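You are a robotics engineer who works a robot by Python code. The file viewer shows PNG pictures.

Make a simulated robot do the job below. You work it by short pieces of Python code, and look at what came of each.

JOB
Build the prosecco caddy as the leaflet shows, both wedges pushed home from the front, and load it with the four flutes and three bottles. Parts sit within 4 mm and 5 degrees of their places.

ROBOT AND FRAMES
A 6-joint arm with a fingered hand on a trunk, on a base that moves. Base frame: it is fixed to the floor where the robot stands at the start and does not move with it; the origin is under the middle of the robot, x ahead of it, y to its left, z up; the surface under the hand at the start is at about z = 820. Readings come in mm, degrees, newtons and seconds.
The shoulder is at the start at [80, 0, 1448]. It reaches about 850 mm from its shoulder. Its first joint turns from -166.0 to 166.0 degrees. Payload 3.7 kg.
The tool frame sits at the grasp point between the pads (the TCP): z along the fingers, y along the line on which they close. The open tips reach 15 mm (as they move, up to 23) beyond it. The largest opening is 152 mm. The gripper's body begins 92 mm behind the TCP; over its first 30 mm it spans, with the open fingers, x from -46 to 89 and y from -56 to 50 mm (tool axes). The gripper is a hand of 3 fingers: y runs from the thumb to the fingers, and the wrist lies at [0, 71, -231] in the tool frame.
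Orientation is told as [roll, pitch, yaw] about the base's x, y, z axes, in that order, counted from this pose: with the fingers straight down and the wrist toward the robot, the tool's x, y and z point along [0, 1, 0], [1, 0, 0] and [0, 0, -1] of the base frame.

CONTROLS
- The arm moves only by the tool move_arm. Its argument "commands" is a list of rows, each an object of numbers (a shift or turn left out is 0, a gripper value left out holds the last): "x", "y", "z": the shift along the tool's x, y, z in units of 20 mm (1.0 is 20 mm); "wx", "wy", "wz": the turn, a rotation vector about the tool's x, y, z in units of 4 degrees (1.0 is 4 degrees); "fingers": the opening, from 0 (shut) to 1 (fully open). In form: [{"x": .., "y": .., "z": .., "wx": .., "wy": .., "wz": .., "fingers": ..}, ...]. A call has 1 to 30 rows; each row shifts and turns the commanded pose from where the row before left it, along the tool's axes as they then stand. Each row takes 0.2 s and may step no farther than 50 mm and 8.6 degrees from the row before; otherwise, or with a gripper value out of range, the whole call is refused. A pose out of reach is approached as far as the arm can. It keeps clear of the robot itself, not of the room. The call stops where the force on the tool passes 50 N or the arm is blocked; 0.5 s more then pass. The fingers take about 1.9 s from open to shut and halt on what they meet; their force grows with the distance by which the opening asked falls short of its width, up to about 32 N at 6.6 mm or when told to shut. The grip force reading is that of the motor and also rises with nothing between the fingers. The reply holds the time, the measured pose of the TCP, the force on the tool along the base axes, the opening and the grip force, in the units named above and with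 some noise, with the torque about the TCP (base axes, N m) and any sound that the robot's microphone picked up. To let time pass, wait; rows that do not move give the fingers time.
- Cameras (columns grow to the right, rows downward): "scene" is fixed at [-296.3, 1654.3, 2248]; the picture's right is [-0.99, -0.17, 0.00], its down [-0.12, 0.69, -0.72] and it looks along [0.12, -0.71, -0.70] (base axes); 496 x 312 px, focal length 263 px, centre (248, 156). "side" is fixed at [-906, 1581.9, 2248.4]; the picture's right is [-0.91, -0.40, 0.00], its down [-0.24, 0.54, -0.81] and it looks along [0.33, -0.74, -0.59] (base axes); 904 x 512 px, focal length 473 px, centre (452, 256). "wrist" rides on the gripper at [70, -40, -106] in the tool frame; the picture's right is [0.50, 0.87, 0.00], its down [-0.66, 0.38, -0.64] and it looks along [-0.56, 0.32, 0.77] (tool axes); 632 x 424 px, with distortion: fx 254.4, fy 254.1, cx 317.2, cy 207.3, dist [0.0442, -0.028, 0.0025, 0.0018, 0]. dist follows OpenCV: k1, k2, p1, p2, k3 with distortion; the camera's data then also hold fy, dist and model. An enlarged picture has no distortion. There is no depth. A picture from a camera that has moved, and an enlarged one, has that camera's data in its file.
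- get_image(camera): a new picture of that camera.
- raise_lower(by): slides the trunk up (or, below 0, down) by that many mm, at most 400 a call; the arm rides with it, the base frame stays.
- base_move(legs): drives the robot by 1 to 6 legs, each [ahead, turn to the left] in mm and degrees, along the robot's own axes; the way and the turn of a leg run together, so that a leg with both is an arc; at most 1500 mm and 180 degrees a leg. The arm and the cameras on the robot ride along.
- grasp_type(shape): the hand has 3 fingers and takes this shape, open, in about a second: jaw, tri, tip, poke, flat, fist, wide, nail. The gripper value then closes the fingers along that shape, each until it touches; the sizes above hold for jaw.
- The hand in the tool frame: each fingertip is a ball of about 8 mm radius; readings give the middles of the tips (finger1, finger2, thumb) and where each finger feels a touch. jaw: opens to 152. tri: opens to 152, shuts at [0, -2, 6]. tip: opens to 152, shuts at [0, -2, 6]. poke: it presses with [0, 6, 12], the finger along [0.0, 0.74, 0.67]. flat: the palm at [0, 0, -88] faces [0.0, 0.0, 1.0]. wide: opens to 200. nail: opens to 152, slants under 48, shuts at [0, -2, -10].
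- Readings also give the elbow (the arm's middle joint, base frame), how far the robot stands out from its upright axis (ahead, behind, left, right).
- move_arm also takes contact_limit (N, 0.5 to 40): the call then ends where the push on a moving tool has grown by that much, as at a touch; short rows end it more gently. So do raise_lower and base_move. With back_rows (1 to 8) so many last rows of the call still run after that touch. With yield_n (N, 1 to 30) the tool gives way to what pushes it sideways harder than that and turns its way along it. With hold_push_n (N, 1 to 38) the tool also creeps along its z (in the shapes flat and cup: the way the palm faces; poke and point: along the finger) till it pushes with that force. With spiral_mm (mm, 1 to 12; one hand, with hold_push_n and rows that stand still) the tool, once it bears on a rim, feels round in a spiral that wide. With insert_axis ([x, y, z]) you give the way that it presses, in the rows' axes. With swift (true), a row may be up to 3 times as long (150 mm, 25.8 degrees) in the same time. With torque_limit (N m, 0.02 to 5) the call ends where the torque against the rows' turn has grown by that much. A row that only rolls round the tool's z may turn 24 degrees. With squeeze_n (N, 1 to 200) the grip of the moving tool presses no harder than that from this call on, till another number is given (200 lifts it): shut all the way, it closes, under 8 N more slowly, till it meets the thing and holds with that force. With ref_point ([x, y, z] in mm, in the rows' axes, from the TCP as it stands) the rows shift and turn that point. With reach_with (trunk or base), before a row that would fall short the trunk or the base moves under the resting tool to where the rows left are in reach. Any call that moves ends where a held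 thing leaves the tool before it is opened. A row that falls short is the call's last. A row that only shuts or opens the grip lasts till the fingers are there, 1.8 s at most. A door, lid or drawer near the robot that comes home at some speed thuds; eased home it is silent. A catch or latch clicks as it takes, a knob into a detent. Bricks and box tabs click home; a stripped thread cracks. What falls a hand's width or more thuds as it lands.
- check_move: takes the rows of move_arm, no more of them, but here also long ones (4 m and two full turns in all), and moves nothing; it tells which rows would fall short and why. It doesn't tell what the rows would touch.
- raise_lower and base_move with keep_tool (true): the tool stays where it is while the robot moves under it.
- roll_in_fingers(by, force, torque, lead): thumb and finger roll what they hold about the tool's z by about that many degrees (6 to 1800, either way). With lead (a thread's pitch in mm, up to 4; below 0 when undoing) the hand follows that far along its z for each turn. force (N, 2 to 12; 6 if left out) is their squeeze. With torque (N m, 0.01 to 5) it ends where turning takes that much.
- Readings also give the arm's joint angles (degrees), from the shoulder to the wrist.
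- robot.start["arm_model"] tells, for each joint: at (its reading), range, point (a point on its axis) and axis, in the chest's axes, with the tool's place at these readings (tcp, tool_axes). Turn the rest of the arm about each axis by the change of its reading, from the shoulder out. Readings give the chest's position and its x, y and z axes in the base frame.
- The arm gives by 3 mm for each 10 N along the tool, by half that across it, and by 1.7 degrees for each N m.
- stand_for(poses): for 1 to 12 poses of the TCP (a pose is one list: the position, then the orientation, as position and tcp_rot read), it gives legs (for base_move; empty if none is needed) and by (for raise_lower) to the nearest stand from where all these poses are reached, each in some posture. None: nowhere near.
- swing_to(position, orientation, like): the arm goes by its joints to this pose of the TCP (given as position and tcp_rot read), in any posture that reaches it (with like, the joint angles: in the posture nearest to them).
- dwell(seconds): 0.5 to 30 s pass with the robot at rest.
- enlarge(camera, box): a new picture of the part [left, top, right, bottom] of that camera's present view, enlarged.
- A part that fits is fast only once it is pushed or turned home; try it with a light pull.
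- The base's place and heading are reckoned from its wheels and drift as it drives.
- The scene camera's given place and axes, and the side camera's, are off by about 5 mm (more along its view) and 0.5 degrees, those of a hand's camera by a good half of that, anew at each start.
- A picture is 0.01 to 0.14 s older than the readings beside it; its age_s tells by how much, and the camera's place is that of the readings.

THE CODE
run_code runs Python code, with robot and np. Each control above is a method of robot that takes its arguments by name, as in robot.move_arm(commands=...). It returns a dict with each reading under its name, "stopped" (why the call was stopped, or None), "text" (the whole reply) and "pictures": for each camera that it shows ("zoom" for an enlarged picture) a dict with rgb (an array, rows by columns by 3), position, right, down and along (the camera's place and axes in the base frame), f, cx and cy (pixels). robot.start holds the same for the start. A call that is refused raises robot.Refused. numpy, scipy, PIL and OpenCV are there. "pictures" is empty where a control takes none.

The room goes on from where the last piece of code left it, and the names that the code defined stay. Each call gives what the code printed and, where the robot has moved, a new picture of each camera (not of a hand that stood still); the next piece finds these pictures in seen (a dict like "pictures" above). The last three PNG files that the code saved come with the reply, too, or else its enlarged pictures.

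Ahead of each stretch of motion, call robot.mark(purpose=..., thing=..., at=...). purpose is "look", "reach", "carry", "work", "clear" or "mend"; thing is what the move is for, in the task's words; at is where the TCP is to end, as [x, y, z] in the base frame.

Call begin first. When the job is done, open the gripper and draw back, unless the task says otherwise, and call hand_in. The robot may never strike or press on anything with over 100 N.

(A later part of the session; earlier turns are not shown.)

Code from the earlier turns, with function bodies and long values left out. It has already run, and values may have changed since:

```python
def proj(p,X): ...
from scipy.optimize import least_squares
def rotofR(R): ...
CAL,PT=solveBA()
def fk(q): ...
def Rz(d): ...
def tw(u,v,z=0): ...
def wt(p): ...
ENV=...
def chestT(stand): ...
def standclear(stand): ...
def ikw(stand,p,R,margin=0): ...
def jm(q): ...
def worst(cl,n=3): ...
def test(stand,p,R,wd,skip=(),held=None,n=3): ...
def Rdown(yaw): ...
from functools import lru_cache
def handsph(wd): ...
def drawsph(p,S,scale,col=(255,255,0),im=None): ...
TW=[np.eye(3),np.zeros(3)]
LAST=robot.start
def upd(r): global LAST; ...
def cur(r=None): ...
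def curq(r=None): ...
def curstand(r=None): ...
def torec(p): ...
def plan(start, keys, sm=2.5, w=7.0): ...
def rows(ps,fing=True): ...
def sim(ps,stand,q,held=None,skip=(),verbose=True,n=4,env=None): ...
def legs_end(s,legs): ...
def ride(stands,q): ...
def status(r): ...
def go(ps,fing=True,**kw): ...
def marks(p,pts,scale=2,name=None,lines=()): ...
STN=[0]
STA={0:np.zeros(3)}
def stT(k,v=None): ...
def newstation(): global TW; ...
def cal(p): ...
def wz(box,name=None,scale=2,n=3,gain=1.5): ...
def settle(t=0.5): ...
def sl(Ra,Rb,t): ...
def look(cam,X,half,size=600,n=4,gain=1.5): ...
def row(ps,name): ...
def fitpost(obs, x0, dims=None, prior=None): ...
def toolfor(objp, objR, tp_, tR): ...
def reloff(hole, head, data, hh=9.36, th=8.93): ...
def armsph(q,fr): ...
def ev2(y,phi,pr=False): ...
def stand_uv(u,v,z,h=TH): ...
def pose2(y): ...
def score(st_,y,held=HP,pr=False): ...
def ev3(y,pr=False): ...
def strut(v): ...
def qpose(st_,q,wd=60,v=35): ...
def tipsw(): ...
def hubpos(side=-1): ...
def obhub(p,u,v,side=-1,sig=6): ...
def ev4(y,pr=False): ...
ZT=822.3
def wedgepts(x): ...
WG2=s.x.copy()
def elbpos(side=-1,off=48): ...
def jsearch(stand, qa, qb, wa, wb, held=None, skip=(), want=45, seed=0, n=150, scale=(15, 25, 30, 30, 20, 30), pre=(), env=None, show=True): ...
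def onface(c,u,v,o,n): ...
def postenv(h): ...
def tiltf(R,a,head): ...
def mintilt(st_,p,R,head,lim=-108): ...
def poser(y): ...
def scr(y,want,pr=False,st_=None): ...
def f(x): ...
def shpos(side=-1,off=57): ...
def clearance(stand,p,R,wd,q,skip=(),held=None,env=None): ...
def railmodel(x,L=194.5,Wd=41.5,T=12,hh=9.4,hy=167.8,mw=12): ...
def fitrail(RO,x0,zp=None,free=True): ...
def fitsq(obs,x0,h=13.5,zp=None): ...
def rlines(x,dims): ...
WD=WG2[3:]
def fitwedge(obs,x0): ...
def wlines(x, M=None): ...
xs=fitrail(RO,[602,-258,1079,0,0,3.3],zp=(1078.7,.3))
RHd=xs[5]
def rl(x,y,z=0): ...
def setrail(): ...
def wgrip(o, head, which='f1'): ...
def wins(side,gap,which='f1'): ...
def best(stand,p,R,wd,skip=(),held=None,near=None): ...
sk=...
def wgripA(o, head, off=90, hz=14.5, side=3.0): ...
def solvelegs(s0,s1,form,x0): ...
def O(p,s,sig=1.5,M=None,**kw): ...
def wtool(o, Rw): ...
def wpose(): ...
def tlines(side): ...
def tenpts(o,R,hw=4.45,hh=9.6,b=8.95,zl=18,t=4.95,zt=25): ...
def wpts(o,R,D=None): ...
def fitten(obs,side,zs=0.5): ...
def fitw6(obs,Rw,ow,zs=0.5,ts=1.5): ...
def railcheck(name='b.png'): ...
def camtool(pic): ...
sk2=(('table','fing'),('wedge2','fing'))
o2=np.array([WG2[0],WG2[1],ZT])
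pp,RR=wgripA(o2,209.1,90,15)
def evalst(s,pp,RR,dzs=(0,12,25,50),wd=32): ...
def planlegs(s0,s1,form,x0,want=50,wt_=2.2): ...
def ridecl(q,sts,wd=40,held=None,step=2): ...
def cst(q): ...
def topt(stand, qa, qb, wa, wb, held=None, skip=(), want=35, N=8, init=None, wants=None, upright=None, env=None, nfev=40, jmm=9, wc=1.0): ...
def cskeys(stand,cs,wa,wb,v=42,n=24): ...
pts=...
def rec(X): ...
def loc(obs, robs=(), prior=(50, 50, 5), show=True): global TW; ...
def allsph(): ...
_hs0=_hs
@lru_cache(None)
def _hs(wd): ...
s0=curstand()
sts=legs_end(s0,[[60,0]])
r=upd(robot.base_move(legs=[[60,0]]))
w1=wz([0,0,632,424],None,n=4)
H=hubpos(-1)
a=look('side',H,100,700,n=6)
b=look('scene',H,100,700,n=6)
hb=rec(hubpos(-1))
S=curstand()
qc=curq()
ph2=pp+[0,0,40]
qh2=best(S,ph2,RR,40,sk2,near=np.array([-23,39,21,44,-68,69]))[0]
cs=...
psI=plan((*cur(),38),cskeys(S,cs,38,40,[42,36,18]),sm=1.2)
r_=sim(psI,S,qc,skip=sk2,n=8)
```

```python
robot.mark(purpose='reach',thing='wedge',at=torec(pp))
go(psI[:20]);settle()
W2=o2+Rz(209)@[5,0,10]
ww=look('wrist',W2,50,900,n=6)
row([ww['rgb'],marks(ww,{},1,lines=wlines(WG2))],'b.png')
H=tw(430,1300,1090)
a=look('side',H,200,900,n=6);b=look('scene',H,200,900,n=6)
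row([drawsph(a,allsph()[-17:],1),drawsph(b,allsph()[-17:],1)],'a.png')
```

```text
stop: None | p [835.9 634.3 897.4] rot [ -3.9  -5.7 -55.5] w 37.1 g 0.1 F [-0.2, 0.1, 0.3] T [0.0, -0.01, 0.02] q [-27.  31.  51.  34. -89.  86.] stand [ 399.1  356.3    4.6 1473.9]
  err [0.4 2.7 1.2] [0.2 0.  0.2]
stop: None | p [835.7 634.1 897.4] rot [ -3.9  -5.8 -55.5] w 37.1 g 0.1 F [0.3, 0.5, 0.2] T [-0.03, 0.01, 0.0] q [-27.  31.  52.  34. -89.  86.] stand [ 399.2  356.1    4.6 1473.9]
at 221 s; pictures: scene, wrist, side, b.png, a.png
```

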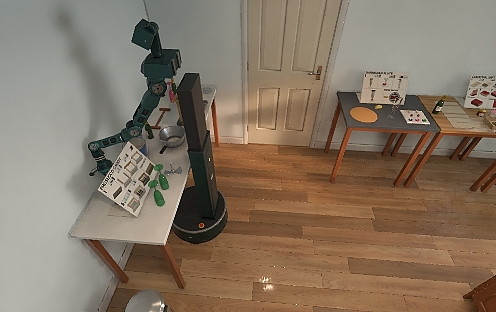

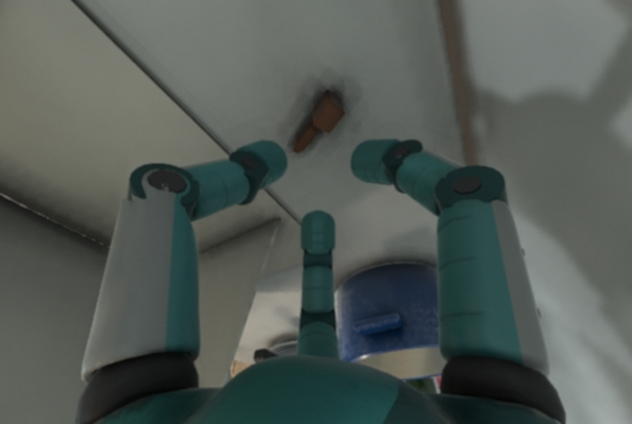

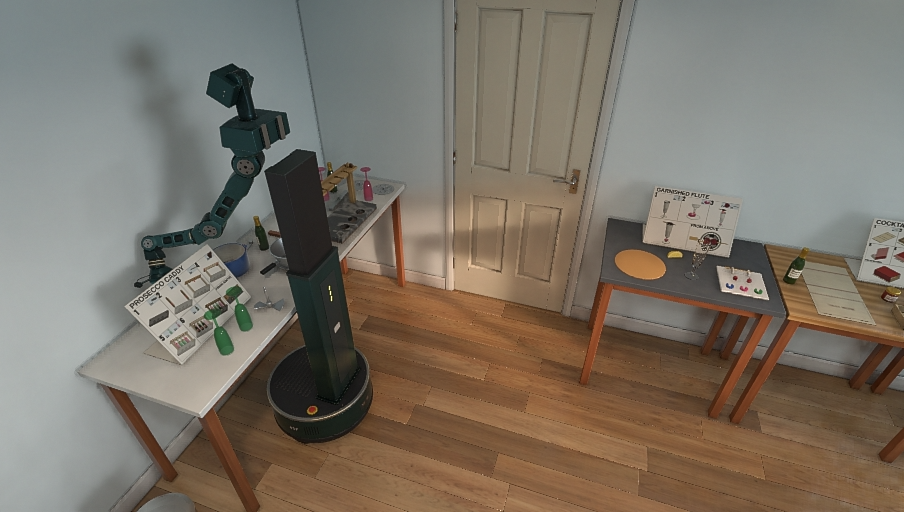

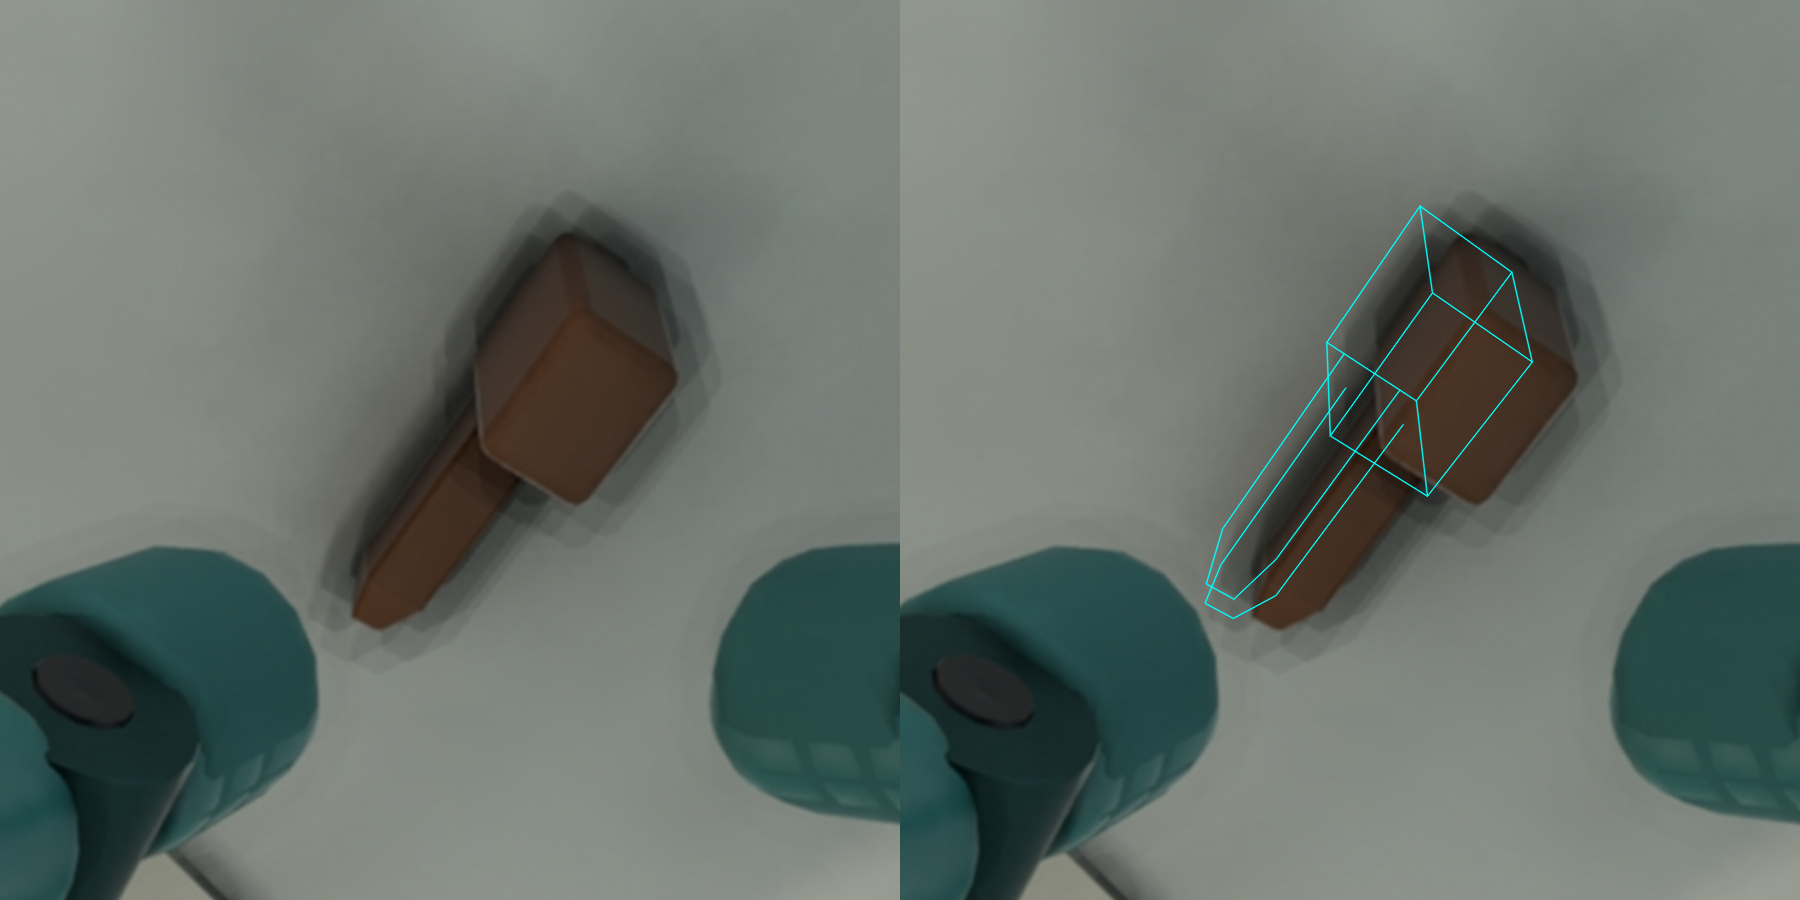

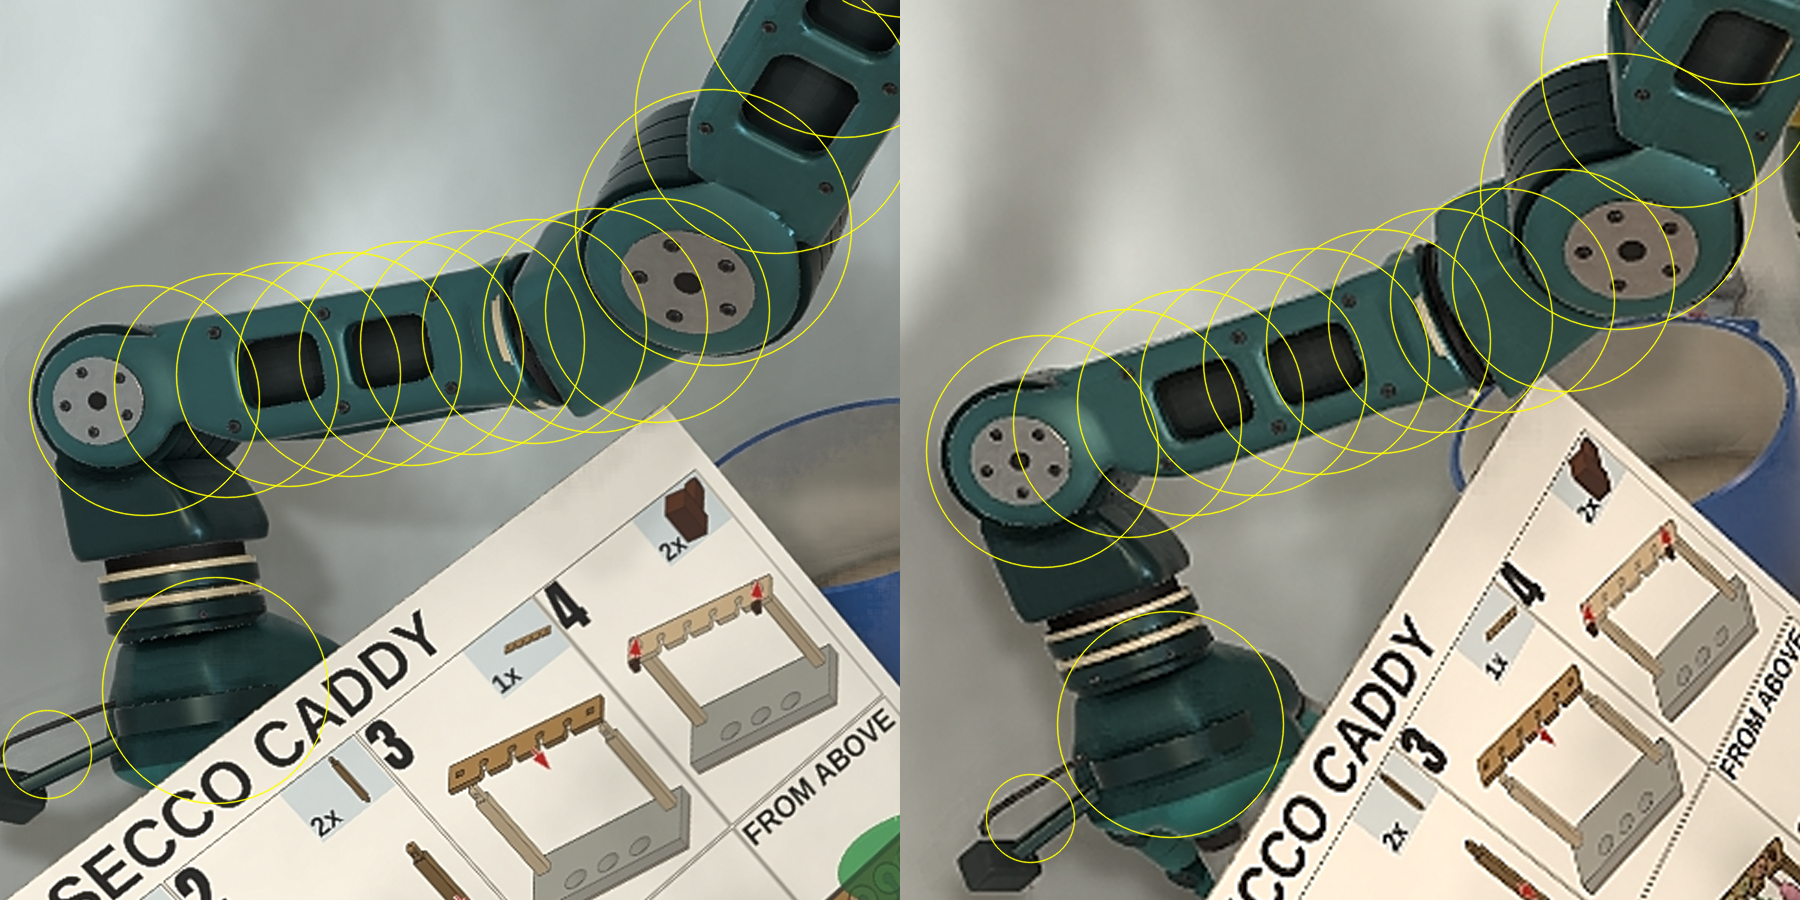

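```python
def rebase(pic):
    pc,Rc_=camtool(pic);p,R=cur();pc,Rc_,p,R=rec(pc),TW[0].T@Rc_,rec(p),TW[0].T@R
    M=R@Rc_.T;q=dict(pic);q['position']=p+M@(np.array(pic['position'])-pc)
    for k in ('right','down','along'): q[k]=M@np.array(pic[k])
    return q
def wlook(X,half,size=900,n=6,gain=1.5): return rebase(look('wrist',X,half,size,n,gain))
wb=rebase(ww);print(wb['position']-ww['position'])
wo=[(wb,dict(ntb=(579,304),ftb=(682,376),ntf=(478,449),ftf=(578,510),nbb=(568,226),pnt=(352,615),pft=(380,630),tft=(425,608)))]
def fitw3(wo,x0):
    def res(x):
        M=wpts(np.array([x[0],x[1],ZT]),Rz(x[2]));return np.concatenate([(proj(cal(p),M[k])-uv)/3 for p,d in wo for k,uv in d.items()])
    s=least_squares(res,x0,loss='soft_l1');print(np.round(s.fun,1));return s.x
W2b=fitw3(wo,WG2[:3]);print(W2b,WG2[:3],wt([*W2b[:2],0]))
pp,RR=wgripA([*W2b[:2],ZT],W2b[2],90,14.5);S=curstand();qc=curq()
print(evalst(S,pp,RR));test(S,pp,RR,36,sk2,n=5)
p,R=cur()
for mid in ([0,0,20],[-3,2,22],[-5,3,25]):
    ps=plan((p,R,38),[(pp+mid,sl(R,RR,0.8),38,12),(pp,RR,36,8)],sm=1.5);r_=sim(ps,S,qc,skip=sk2,n=5)
```

```text
[ 1.72  1.9  -2.27]
[ 1.4  0.3  0.5 -1.3  0.6  0.4 -0.2 -0.4 -0.7 -3.1 -0.4  1.3 -0.3  1.2 -0.9  0.8]
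[842.04 637.16 210.31] [835.62 637.38 209.12] [ 494.62 1393.51    0.  ]
None
  no ik
  NO IK at 7 of 9 [851. 639. 845.] last q [-23.  42.  19.  43. -69.  69.]
  NO IK at 7 of 9 [851. 639. 845.] last q [-24.  41.  21.  43. -70.  70.]
  NO IK at 7 of 9 [851. 639. 845.] last q [-24.  40.  22.  42. -71.  70.]
at 221 s; pictures: none, as the robot has not moved
```

```python
for dt in (4,6,8,10):
    S2=(*S[:3],S[3]-dt);print(dt);test(S2,pp,RR,36,sk2,n=5)
ps=plan((p,R,38),[(pp+[-2,1,28],sl(R,RR,0.85),38,12),(pp+[0,0,8],RR,38,8)],sm=1.5);r_=sim(ps,S,qc,skip=sk2,n=5)
for (a_,b_,w),q in zip(ps,r_['qs']): print(np.round(a_-pp),np.round(q),worst(clearance(S,a_,b_,w,q,sk2),3))
```

```text
4
  no ik
6
  no ik
8
   [-23.  40.  21.  43. -70.  69.] jm 19 [(('wall', 'arm'), 10), (('wall', 'fing'), 17), (('wall', 'hand'), 19), (('leaflet', 'arm'), 24), (('leaflet', 'fing'), 59)]
   [ 157.  -59.   21. -127.  -54.   49.] jm 7 [(('wall', 'arm'), 10), (('wall', 'fing'), 17), (('wall', 'hand'), 19), (('leaflet', 'fing'), 59), (('leaflet', 'hand'), 66)]
   [ 157.  -59.   21.   53.   54. -131.] jm 1 [(('wall', 'arm'), 10), (('wall', 'fing'), 17), (('wall', 'hand'), 19), (('leaflet', 'fing'), 59), (('leaflet', 'hand'), 66)]
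10
   [-23.  39.  24.  43. -71.  70.] jm 22 [(('wall', 'arm'), 10), (('wall', 'fing'), 17), (('wall', 'hand'), 19), (('leaflet', 'arm'), 20), (('leaflet', 'fing'), 59)]
   [ 157.  -60.   24. -126.  -53.   48.] jm 6 [(('wall', 'arm'), 10), (('wall', 'fing'), 17), (('wall', 'hand'), 19), (('leaflet', 'fing'), 59), (('leaflet', 'hand'), 66)]
   [ 157.  -60.   24.   54.   53. -132.] jm 2 [(('wall', 'arm'), 10), (('wall', 'fing'), 17), (('wall', 'hand'), 19), (('leaflet', 'fing'), 59), (('leaflet', 'hand'), 66)]
  rows 7 max step 6 jm 19 min|q5| 70 q0 [-27.  32.  51.  34. -89.  86.] q1 [-23.  40.  21.  43. -70.  69.]
   [('wall/arm', 10, 7), ('wall/fing', 17, 7), ('wall/hand', 19, 7), ('leaflet/arm', 20, 3), ('leaflet/fing', 55, 0)]
[-16.  -5.  55.] [-27.  32.  51.  34. -89.  86.] [(('wall', 'arm'), 19), (('leaflet', 'arm'), 22), (('wall', 'fing'), 32)]
[-14.  -4.  52.] [-26.  32.  50.  35. -88.  85.] [(('wall', 'arm'), 18), (('leaflet', 'arm'), 21), (('wall', 'fing'), 30)]
[-10.  -2.  43.] [-25.  33.  46.  36. -84.  83.] [(('wall', 'arm'), 15), (('leaflet', 'arm'), 20), (('wall', 'fing'), 26)]
[-5. -0. 33.] [-24.  34.  41.  39. -81.  79.] [(('wall', 'arm'), 12), (('leaflet', 'arm'), 20), (('wall', 'fing'), 21)]
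[-2.  1. 24.] [-24.  35.  36.  40. -77.  76.] [(('wall', 'arm'), 11), (('wall', 'fing'), 18), (('leaflet', 'arm'), 21)]
[-1.  0. 17.] [-23.  37.  31.  41. -75.  74.] [(('wall', 'arm'), 10), (('wall', 'fing'), 17), (('wall', 'hand'), 20)]
[-0.  0. 10.] [-23.  39.  24.  42. -72.  71.] [(('wall', 'arm'), 10), (('wall', 'fing'), 17), (('wall', 'hand'), 19)]
[-0. -0.  8.] [-23.  40.  21.  43. -70.  69.] [(('wall', 'arm'), 10), (('wall', 'fing'), 17), (('wall', 'hand'), 19)]
at 221 s; pictures: none, as the robot has not moved
```

```python
RR2=Rz(-3)@RR
for dt in (0,2,4,6):
    S2=(*S[:3],S[3]-dt);print(dt,evalst(S2,pp,RR2))
test((*S[:3],S[3]-4),pp,RR2,36,sk2,n=5)
print(robot.check_move(commands=rows([(p,R,38),(pp,RR2,38)]))['text'])
```

```text
0 None
2 [(15, 'wallh', 16, 14), (15, 'wallh', 32, 30), (13, 'leafa', 40, 38), (14, 'leafa', 51, 32)]
4 [(15, 'wallh', 22, 20), (14, 'leafa', 34, 32), (11, 'leafa', 41, 38), (13, 'leafa', 52, 32)]
6 [(15, 'wallh', 25, 23), (11, 'leafa', 35, 33), (9, 'leafa', 42, 37), (11, 'leafa', 53, 31)]
   [-23.  40.  22.  44. -68.  71.] jm 20 [(('wall', 'arm'), 13), (('wall', 'hand'), 15), (('wall', 'fing'), 17), (('leaflet', 'arm'), 23), (('leaflet', 'fing'), 57)]
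   [ 157.  -58.   22. -125.  -52.   50.] jm 7 [(('wall', 'arm'), 13), (('wall', 'hand'), 15), (('wall', 'fing'), 17), (('leaflet', 'fing'), 57), (('leaflet', 'hand'), 66)]
   [ 157.  -58.   22.   55.   52. -130.] jm 3 [(('wall', 'arm'), 13), (('wall', 'hand'), 15), (('wall', 'fing'), 17), (('leaflet', 'fing'), 57), (('leaflet', 'hand'), 66)]
every row is in reach
fingertips at the last pose, as now bent (base frame): [[908.0, 622.0, 837.0], [864.0, 601.0, 836.0], [868.0, 649.0, 836.0]]
at 221 s; pictures: scene, wrist, side
```

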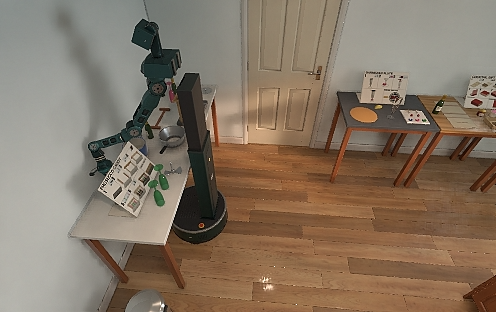

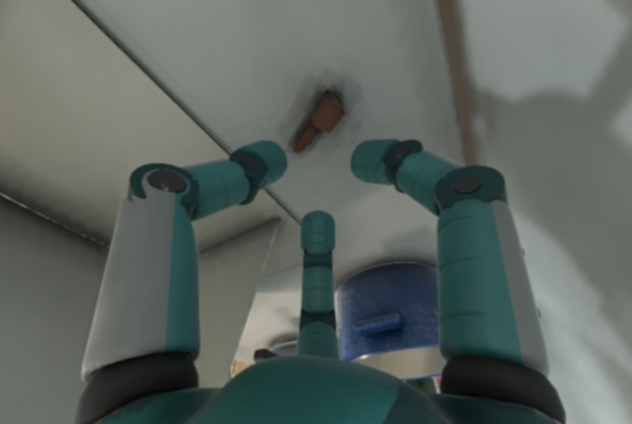

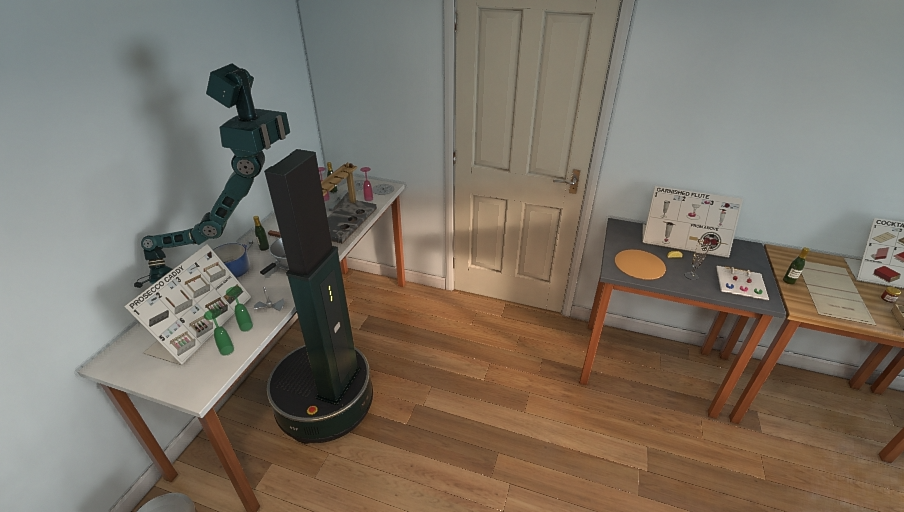

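```python
ps=plan((p,R,38),[(pp+[-1,1,28],sl(R,RR2,0.85),38,11),(pp+[0,0,6],RR2,38,7)],sm=1.5);r_=sim(ps,S,qc,skip=sk2,n=5)
go(ps);settle()
wb=wlook(W2+[6,0,0],45);row([wb['rgb'],marks(wb,{},1,lines=wlines(np.r_[W2b,WD]))],'b.png');print(LAST['trunk travel left (down, up)'])
```

```text
rows 8 max step 5 jm 23 min|q5| 69 q0 [-27.  32.  51.  34. -89.  86.] q1 [-23.  39.  25.  43. -69.  72.]
   [('wall/arm', 13, 4), ('wall/hand', 15, 8), ('wall/fing', 17, 8), ('leaflet/arm', 18, 4), ('leaflet/fing', 55, 0)]
stop: None | p [850.9 638.  849.1] rot [ -0.2  -0.1 -62.8] w 37.1 g 0.0 F [-0.9, 0.3, -0.1] T [0.03, -0.02, -0.01] q [-23.  38.  26.  43. -70.  73.] stand [ 399.4  356.3    4.6 1473.9]
  err [-0.3 -1.1  0.3] [-0.2  0.1 -0.1]
stop: None | p [850.6 638.  849.1] rot [ -0.2  -0.1 -62.8] w 37.1 g 0.2 F [-0.5, -0.1, -0.8] T [-0.02, -0.02, 0.01] q [-23.  38.  26.  43. -70.  73.] stand [ 399.3  356.2    4.6 1473.9]
[-835.0, 5.0]
at 223 s; pictures: scene, wrist, side, b.png
```

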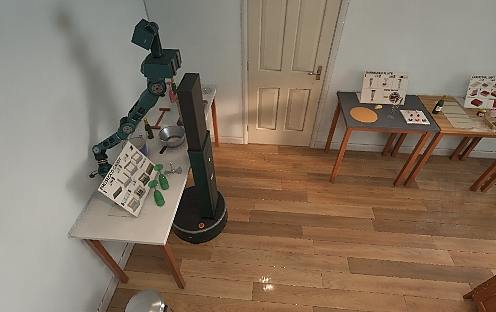

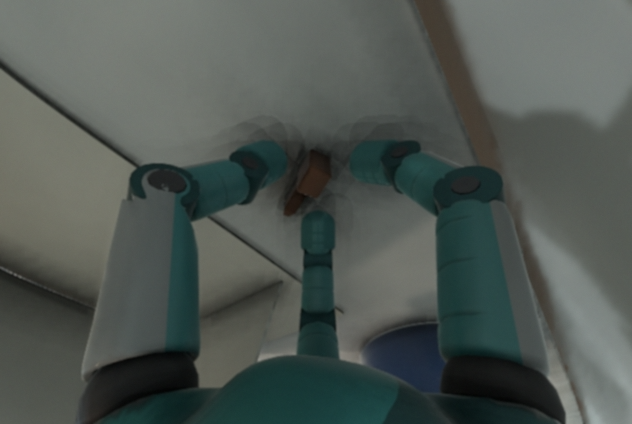

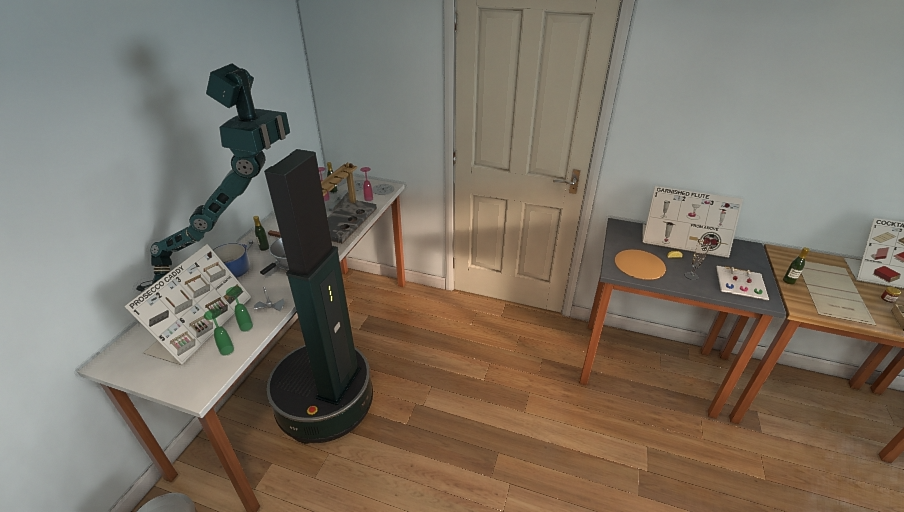

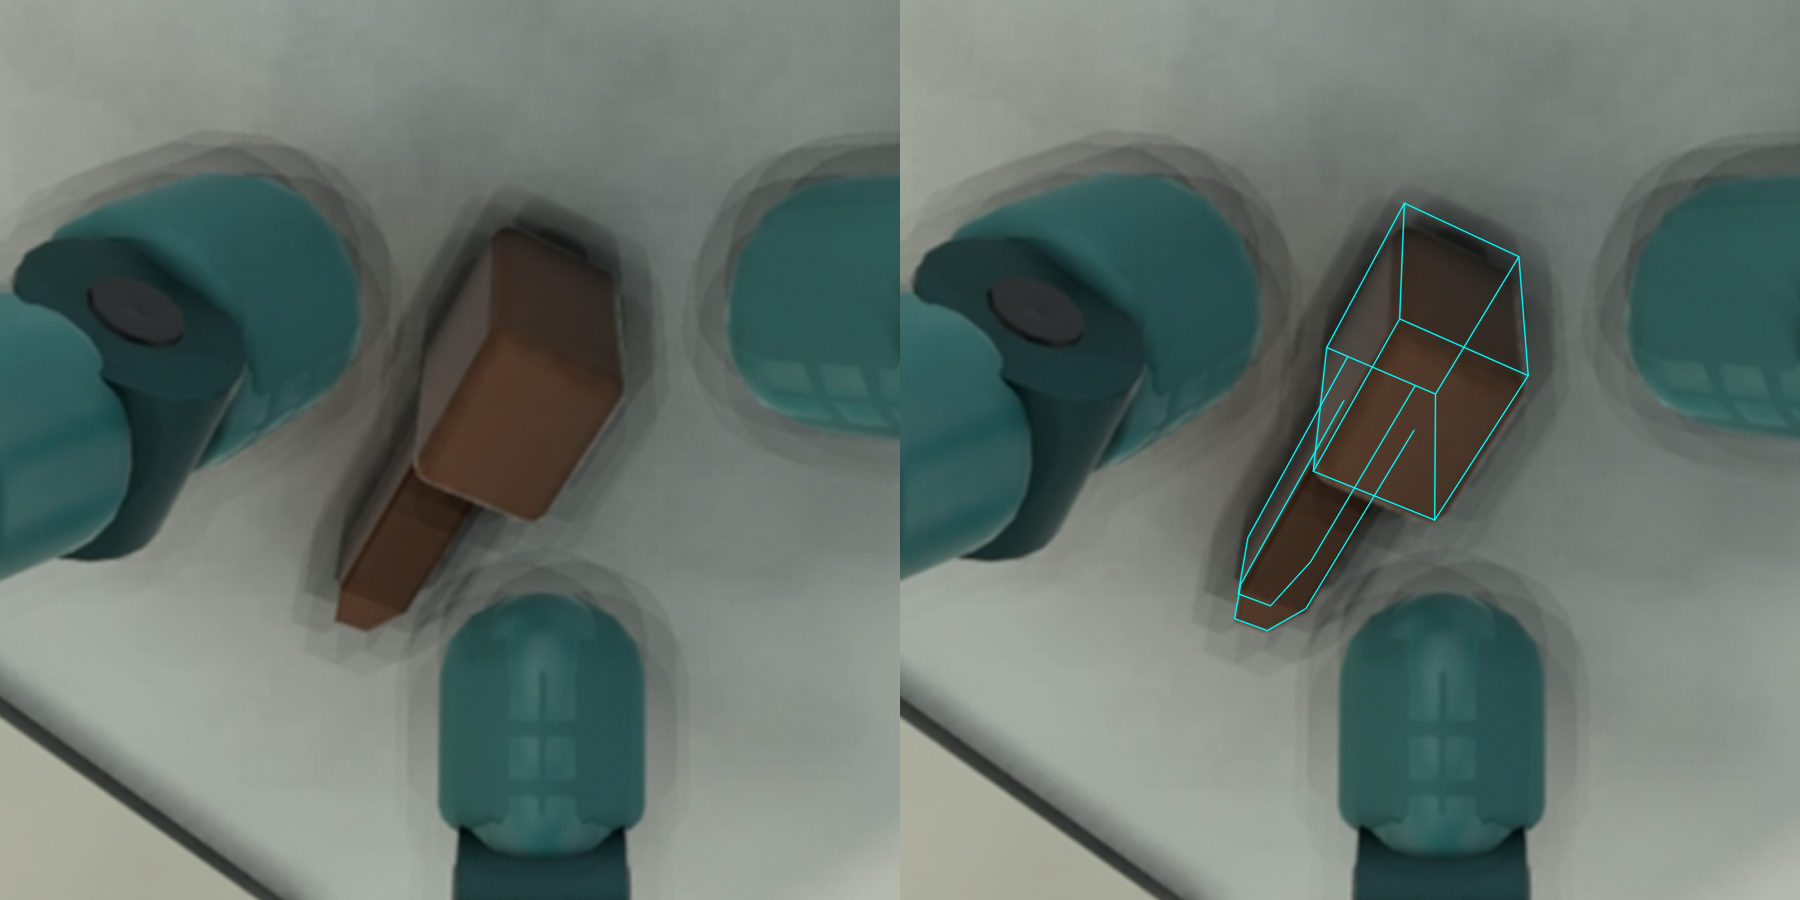

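```python
r=upd(robot.raise_lower(by=-5.5));status(r)
r=upd(robot.move_arm(commands=[{'fingers':0}],squeeze_n=7.5));status(r);settle(0.7)
print(LAST['fingertips'],LAST.get('touch'))
wb=wlook(W2+[6,0,0],45,1100);row([wb],'b.png')
```

```text
stop: None | p [849.5 638.2 842.7] rot [ -0.2  -0.1 -62.8] w 37.1 g 0.1 F [0.0, 0.1, -0.1] T [-0.01, -0.03, 0.0] q [-23.  38.  26.  43. -70.  73.] stand [ 400.5  355.3    4.6 1469. ]
stop: None | p [849.4 638.2 842.5] rot [ -0.2  -0.1 -62.8] w 16.0 g 7.6 F [-0.3, -0.2, 0.1] T [0.0, 0.0, -0.01] q [-23.  38.  26.  43. -70.  73.] stand [ 400.6  355.3    4.6 1469.1]
stop: None | p [849.5 638.3 842.6] rot [ -0.2  -0.1 -62.8] w 16.6 g 7.3 F [0.3, -0.4, -0.8] T [0.0, 0.01, 0.02] q [-23.  38.  26.  43. -70.  73.] stand [ 400.6  355.3    4.6 1469.1]
[[14.8, 10.1, 4.9], [-12.6, 7.9, 5.4], [-0.2, -14.9, 6.4]] [[11.3, 3.9, 4.8], [-9.8, 4.7, 8.4], [-0.2, -8.9, 5.2]]
at 226 s; pictures: scene, wrist, side, b.png
```

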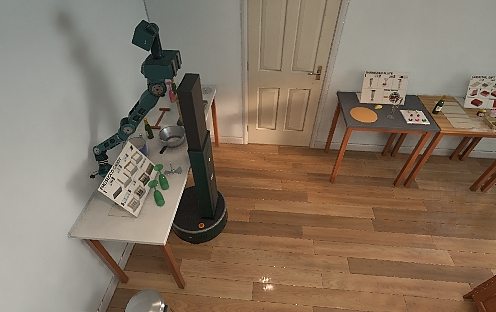

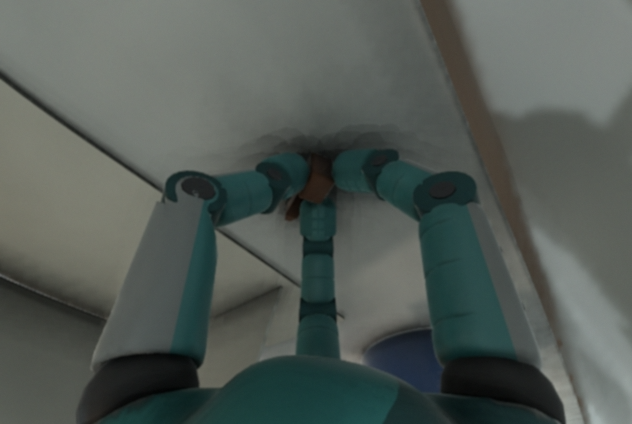

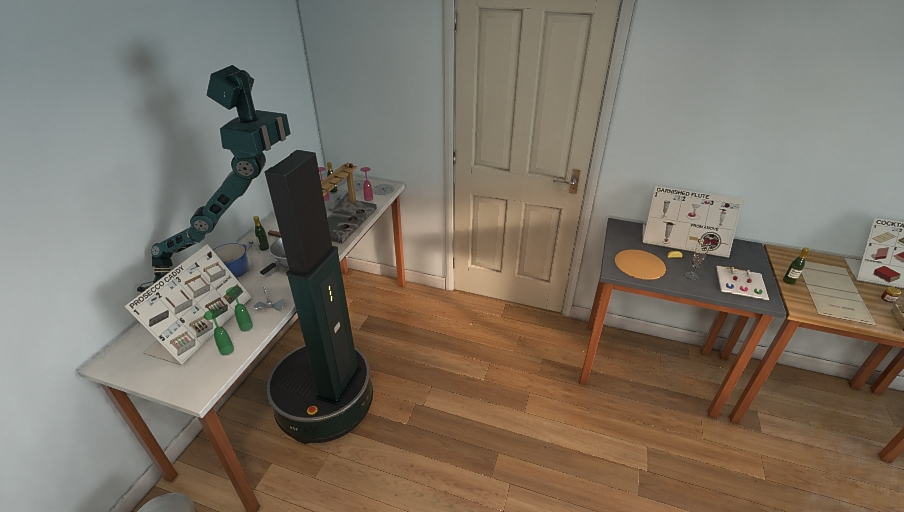

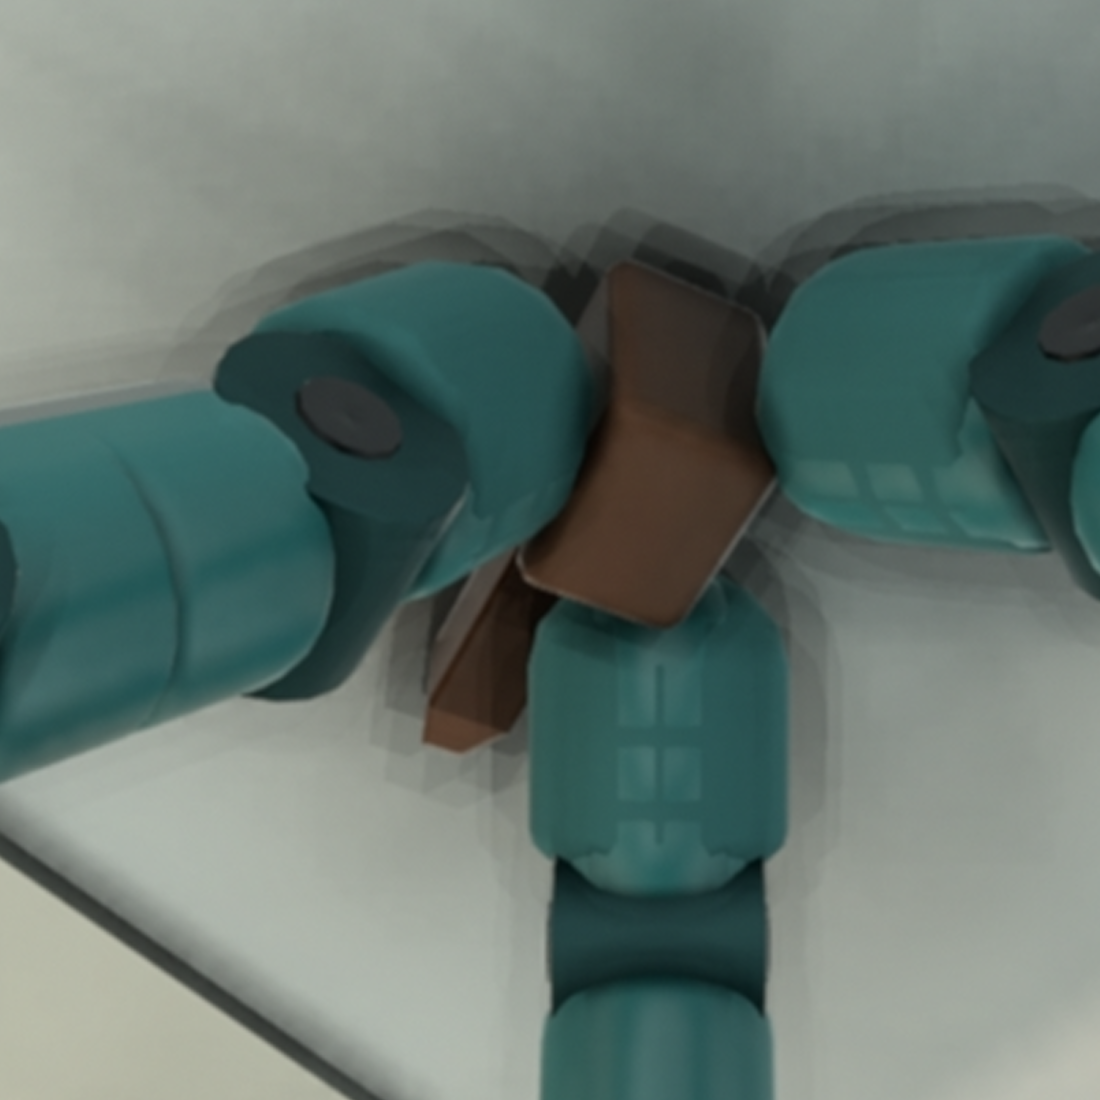

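```python
wo=[(wb,dict(ntb=(615,403),ftb=(784,466),ntf=(513,577),ftf=(674,634),nbb=(618,254),pnt=(423,742),pft=(461,754),tft=(510,732),tnt=(430,708)))]
x=fitw3(wo,W2b);print(x)
p,R=cur();WT=(R.T@Rz(x[2]),R.T@(np.array([x[0],x[1],ZT])-p));print(WT)
HW=np.array([[*(WT[0]@np.array(v)+WT[1]),r] for v,r in (((-9,0,6),8),((-9,0,15),8),((5,0,4),4.5),((14,0,4),4.5),((23,0,4),4.5),((30,0,4),4))])
ENV.pop('wedge2')
GR1=np.array([470,611.3,1023.]);GR2=np.array([445,745.5,1023.])
def slot(i,z=16,dx=0): return rl(0.5+dx,(108,36,-36,-108)[i-1],z)
skf=tuple((k,'fing') for k in ('rail','tenL','tenR','wedgeR','green1','green2','pink1','pink2','postL','postR','botA','botB','botC'))
def bestyaw(s,p,yaws,wd=70):
    o=[]
    for y in yaws:
        for q in ikw(s,p,Rdown(y)):
            if abs(q[0])<150 and abs(q[3])<100 and q[2]>14: o.append((round(min(jm(q),q[2]-14)),round(y)))
    return max(o) if o else None
for sx in (160,190,220,250):
  for sy in (150,180,210,250,300):
    s=(sx-80,sy,0,1477)
    o=[bestyaw(s,wtool(rl(-9-g,167.7,z),Rz(RHd))[0],[rotofR(wtool(o2,Rz(RHd))[1])[2]]) for g,z in ((44,10),(0,0))]
    o+=[bestyaw(s,GR2,range(0,360,10)),bestyaw(s,slot(3),RHd+np.arange(0,360,60)),bestyaw(s,slot(2,25,-80),RHd+np.arange(0,360,60)),bestyaw(s,np.array([505,-80,1125]),range(0,360,10))]
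    print(sx,sy,o)
```

```text
[ 1.5 -3.8 -1.4 -2.4  0.7  0.3 -2.7  0.4  2.  -3.4 -0.4  2.8  0.4  3.5 -0.3  2.1 -0.4  0.6]
[842.2  637.2  211.15]
(array([[-1.  ,  0.07, -0.  ],
       [ 0.07,  1.  ,  0.  ],
       [ 0.  ,  0.  , -1.  ]]), array([-6.93, -2.36, 20.32]))
160 150 [(7, 89), (11, 89), None, (14, 183), (20, 183), (11, 120)]
160 180 [(10, 89), (15, 89), (4, 250), (5, 123), (23, 183), (13, 170)]
160 210 [(13, 89), (18, 89), (28, 270), None, (26, 183), (14, 170)]
160 250 [(18, 89), (23, 89), (40, 280), None, (32, 183), (16, 170)]
160 300 [(24, 89), (29, 89), (37, 280), None, None, (20, 170)]
190 150 [(6, 89), (9, 89), None, (31, 183), (17, 183), (9, 170)]
190 180 [(9, 89), (12, 89), (18, 270), (2, 123), (19, 183), (10, 170)]
190 210 [(12, 89), (16, 89), (34, 210), (1, 123), (22, 183), (12, 110)]
190 250 [(16, 89), (20, 89), (41, 200), None, (27, 183), (14, 100)]
190 300 [(22, 89), (26, 89), (35, 280), None, (9, 63), (18, 160)]
220 150 [(4, 89), (8, 89), None, (32, 183), (13, 183), (7, 120)]
220 180 [(7, 89), (11, 89), (26, 220), (26, 183), (15, 183), (8, 160)]
220 210 [(10, 89), (14, 89), (38, 210), None, (18, 183), (10, 160)]
220 250 [(15, 89), (18, 89), (38, 290), None, (24, 63), (13, 160)]
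220 300 [(20, 89), (24, 89), (32, 200), None, (29, 63), (16, 160)]
250 150 [(3, 89), (6, 89), (13, 270), (27, 183), (10, 183), (5, 160)]
250 180 [(6, 89), (9, 89), (32, 220), (32, 183), (12, 183), (7, 110)]
250 210 [(9, 89), (12, 89), (40, 290), (16, 183), (16, 63), (8, 160)]
250 250 [(13, 89), (16, 89), (38, 290), None, (22, 63), (11, 100)]
250 300 [(19, 89), (22, 89), (31, 290), None, (32, 63), (14, 90)]
at 226 s; pictures: none, as the robot has not moved
```

```python
S=curstand();S1=(*S[:3],S[3]+8)
def shst(x,y,h,z): return (x-80*np.cos(np.radians(h)),y-80*np.sin(np.radians(h)),h,z)
SG_=shst(240,190,52,S1[3])
LG=planlegs(S1,SG_,lambda x:[[x[0],x[1]],[x[2],x[3]]],[-110,50,-215,0],want=34)
sts=legs_end(S1,LG)
pi_,Ri=wtool(rl(-9-33.6-10,167.7,8),Rz(RHd));test(SG_,pi_,Ri,17,sk,HW)
qi=best(SG_,pi_,Ri,17,sk,near=np.array([90,35,90,-30,-105,-130]))[0]
for up,tl in ((45,8),(55,10),(65,12)):
    Rv=tiltf(Ri,tl,-35);b_=best(SG_,pi_+[-10,0,up],Rv,17,sk,near=qi)
    if b_: print(up,np.round(b_[0]),b_[1],ridecl(b_[0],sts,17,HW,1),np.round([a for a,_ in ride(sts[::3],b_[0])]).tolist())
```

```text
442 [[-86.1, 48.3], [-231.3, 0.0]] [ 188.  130.   53. 1477.] 33
   [  88.   21.  116.  -33. -108. -144.] jm 8 [(('rail', 'held'), 8), (('tenL', 'held'), 10), (('postL', 'held'), 21)]
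45 [  89.   21.  128.  -33. -110. -146.] 5.152618153893286 (np.float64(37.87542416052904), ('tenL', 'held')) [[491.0, -30.0, 1152.0], [566.0, 4.0, 1152.0], [629.0, 58.0, 1152.0], [638.0, 71.0, 1152.0], [569.0, -21.0, 1152.0]]
55 [  89.   21.  130.  -33. -111. -147.] 4.78832397405985 (np.float64(47.73443899911356), ('tenL', 'held')) [[491.0, -30.0, 1162.0], [566.0, 4.0, 1162.0], [629.0, 58.0, 1162.0], [638.0, 71.0, 1162.0], [569.0, -21.0, 1162.0]]
65 [  89.   21.  132.  -33. -111. -147.] 4.438460940334565 (np.float64(58.05470894696829), ('tenL', 'held')) [[491.0, -30.0, 1172.0], [566.0, 4.0, 1172.0], [629.0, 58.0, 1172.0], [638.0, 71.0, 1172.0], [569.0, -21.0, 1172.0]]
at 226 s; pictures: none, as the robot has not moved
```

```python
qT3=best(SG_,pi_+[-10,0,45],tiltf(Ri,8,-35),17,sk,near=qi)[0]
p,R=cur();p1=p+[0,0,8];p2=p1+[-1,1,14]
q1_=best(S1,p1,R,17,sk2,near=curq())[0];q2_=best(S1,p2,R,17,sk2,near=q1_)[0]
init=[q2_]+[cs(t) for t in (0.9,0.78,0.66,0.54,0.42,0.3)]+[np.array([25,10,130,10,-106,40.]),np.array([48,12,132,-8,-106,-25.]),np.array([70,16,131,-22,-108,-90.]),qT3]
cso=topt(S1,q2_,qT3,17,17,held=HW,skip=(('table','fing'),('table','held')),want=38,wants={('leaflet','arm'):22,('wall','arm'):20,('wall','hand'):25,('wall','fing'):28},init=init,N=12,wc=2,nfev=20,jmm=6)
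psO=plan((p1,R,17),[(p2,R,17,10)]+cskeys(S1,cso,17,17,[18,36,44,44,44],n=30),sm=1.5);r_=sim(psO,S1,q1_,held=HW,skip=(('table','fing'),('table','held')),n=8)
for i,((a_,b_,w),q) in enumerate(zip(psO,r_['qs'])):
    if i<8 or i%3==0: print(i,np.round(wt(a_)),np.round(q),worst(clearance(S1,a_,b_,w,q,(('table','fing'),('table','held')),HW),3))
```

```text
topt cost 658
  rows 39 max step 12 jm 5 min|q5| 70 q0 [-23.  38.  26.  43. -70.  73.] q1 [  89.   21.  128.  -33. -110. -146.]
   [('wall/arm', 15, 0), ('wall/hand', 17, 0), ('leaflet/arm', 18, 2), ('wall/fing', 22, 0), ('tenL/held', 35, 34), ('botA/held', 35, 19), ('botA/fing', 38, 20), ('leaflet/hand', 42, 12)]
0 [ 502. 1394.  851.] [-23.  38.  26.  43. -70.  73.] [(('wall', 'arm'), 15), (('wall', 'hand'), 17), (('wall', 'fing'), 22)]
1 [ 502. 1394.  854.] [-23.  37.  29.  43. -71.  75.] [(('wall', 'arm'), 15), (('wall', 'hand'), 17), (('leaflet', 'arm'), 21)]
2 [ 501. 1394.  862.] [-24.  34.  36.  41. -75.  78.] [(('wall', 'arm'), 16), (('leaflet', 'arm'), 18), (('wall', 'hand'), 18)]
3 [ 498. 1392.  872.] [-25.  33.  41.  37. -79.  81.] [(('wall', 'arm'), 17), (('leaflet', 'arm'), 19), (('wall', 'fing'), 26)]
4 [ 495. 1385.  884.] [-27.  33.  45.  31. -84.  84.] [(('wall', 'arm'), 21), (('leaflet', 'arm'), 23), (('wall', 'fing'), 30)]
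5 [ 493. 1373.  899.] [-29.  32.  51.  25. -89.  87.] [(('leaflet', 'arm'), 25), (('wall', 'arm'), 27), (('wall', 'fing'), 33)]
6 [ 490. 1355.  915.] [-30.  30.  58.  20. -95.  91.] [(('leaflet', 'arm'), 27), (('wall', 'arm'), 36), (('wall', 'fing'), 37)]
7 [ 488. 1331.  931.] [ -30.   27.   66.   16. -100.   94.] [(('leaflet', 'arm'), 27), (('wall', 'fing'), 40), (('wall', 'arm'), 45)]
9 [ 486. 1274.  961.] [ -26.   20.   83.   10. -106.   98.] [(('leaflet', 'arm'), 30), (('wall', 'fing'), 44), (('leaflet', 'hand'), 45)]
12 [ 484. 1166. 1000.] [ -12.   11.  106.    8. -108.   99.] [(('wall', 'hand'), 31), (('leaflet', 'hand'), 42), (('leaflet', 'arm'), 54)]
15 [ 468. 1046. 1035.] [   7.    4.  120.    9. -108.   87.] [(('wall', 'hand'), 49), (('column', 'arm'), 69), (('wall', 'fing'), 79)]
18 [ 435.  945. 1063.] [  24.   -1.  128.    6. -110.   55.] [(('botA', 'held'), 37), (('botA', 'fing'), 53), (('column', 'arm'), 69)]
21 [ 398.  886. 1076.] [  37.   -4.  131.   -0. -110.   23.] [(('botA', 'fing'), 38), (('botA', 'held'), 48), (('column', 'arm'), 69)]
24 [ 356.  846. 1084.] [  49.   -5.  133.   -7. -110.   -9.] [(('column', 'arm'), 69), (('botA', 'fing'), 69), (('botA', 'held'), 74)]
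27 [ 308.  816. 1093.] [  60.   -3.  134.  -14. -110.  -40.] [(('column', 'arm'), 69), (('rail', 'held'), 96), (('botA', 'fing'), 109)]
30 [ 251.  792. 1105.] [  69.    1.  135.  -20. -110.  -70.] [(('rail', 'held'), 54), (('rail', 'fing'), 64), (('column', 'arm'), 69)]
33 [ 187.  774. 1118.] [  78.    7.  135.  -25. -110.  -99.] [(('tenL', 'held'), 39), (('rail', 'held'), 43), (('rail', 'fing'), 48)]
36 [ 114.  761. 1134.] [  85.   15.  132.  -30. -110. -127.] [(('rail', 'held'), 47), (('tenL', 'held'), 49), (('rail', 'fing'), 56)]
39 [  58.  757. 1152.] [  89.   21.  128.  -33. -110. -146.] [(('column', 'arm'), 69), (('rail', 'held'), 81), (('rail', 'fing'), 90)]
at 226 s; pictures: none, as the robot has not moved
```

```python
robot.mark(purpose='carry',thing='wedge',at=torec(wtool(rl(-27,167.7,0),Rz(RHd))[0]))
r=upd(robot.raise_lower(by=8));status(r);print(r.get('touch'))
assert not r['stopped']
go(psO,fing=False);print(LAST.get('touch'),LAST['width'])
s0=curstand();sts=legs_end(s0,LG);print(ridecl(curq(),sts,17,HW,1),min(standclear(s) for s in sts),np.round(sts[-1]))
```

```text
stop: None | p [849.2 638.4 851.9] rot [ -0.2  -0.1 -62.8] w 16.6 g 7.5 F [-0.4, -0.4, 0.5] T [0.0, 0.02, -0.01] q [-23.  37.  27.  43. -70.  74.] stand [ 401.8  355.8    4.6 1477. ]
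[[10.7, 4.4, 5.4], [-9.2, 5.2, 8.3], [-0.4, -9.1, 6.8]]
stop: None | p [ 462.6  -35.5 1151.6] rot [-6.8  4.3 41.4] w 13.6 g 7.7 F [0.1, -0.1, 0.3] T [-0.03, 0.03, -0.03] q [  89.   21.  128.  -33. -111. -146.] stand [ 401.7  355.5    4.6 1476.9]
  err [-1.3  0.5 -0.5] [ 0.1 -0.1 -0.4]
[[10.6, 4.1, 5.1], [-4.5, 3.2, 7.3], [2.9, -9.5, 6.4]] 13.6
(np.float64(37.884850481000164), ('tenL', 'held')) 32.21241237560662 [ 189.  131.   53. 1477.]
at 236 s; pictures: scene, wrist, side
```

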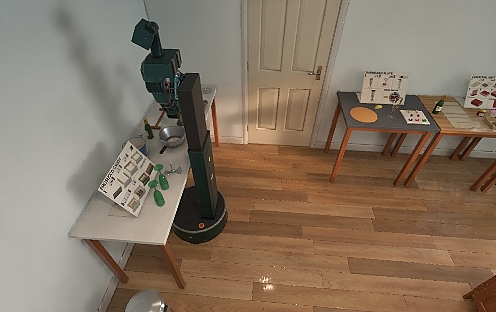

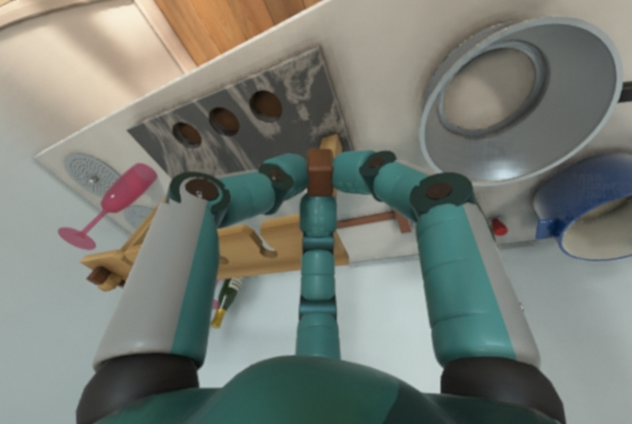

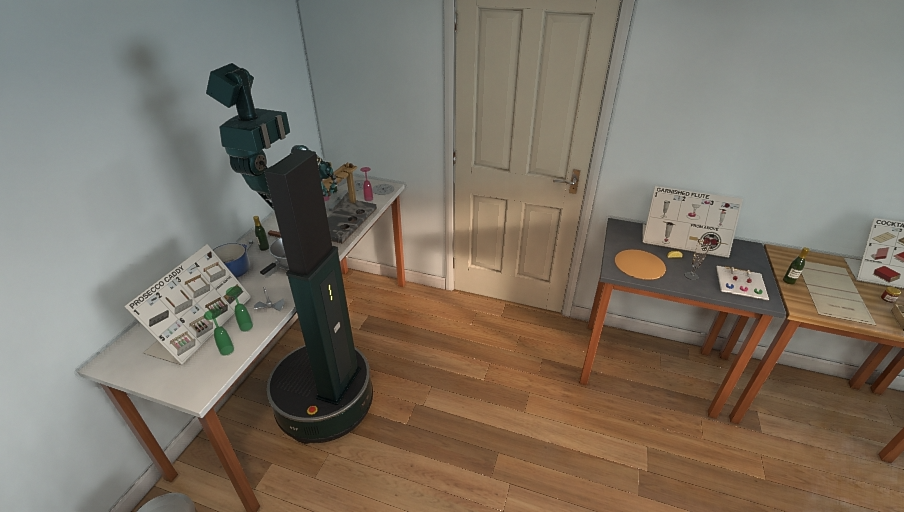

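```python
settle(1.0);print(LAST['fingertips'],LAST['touch'])
p,R=cur();wb=wlook(p+R@[-8,4,12],42,1000,n=8);a1=look('side',p+R@[0,0,0],60,1000,n=8)
row([wb,a1],'b.png')
```

```text
stop: None | p [ 463.1  -36.4 1150.7] rot [-6.8  4.4 41.5] w 13.4 g 7.5 F [-0.3, 0.3, -0.4] T [-0.01, 0.0, -0.02] q [  89.   21.  128.  -33. -110. -146.] stand [ 401.8  355.4    4.6 1476.9]
[[14.3, 7.3, 5.4], [-9.4, 5.1, 4.1], [0.7, -13.0, 6.1]] [[10.8, 3.4, 4.7], [-4.3, 2.3, 8.3], [2.9, -8.9, 6.2]]
at 237 s; pictures: scene, wrist, side, b.png
```

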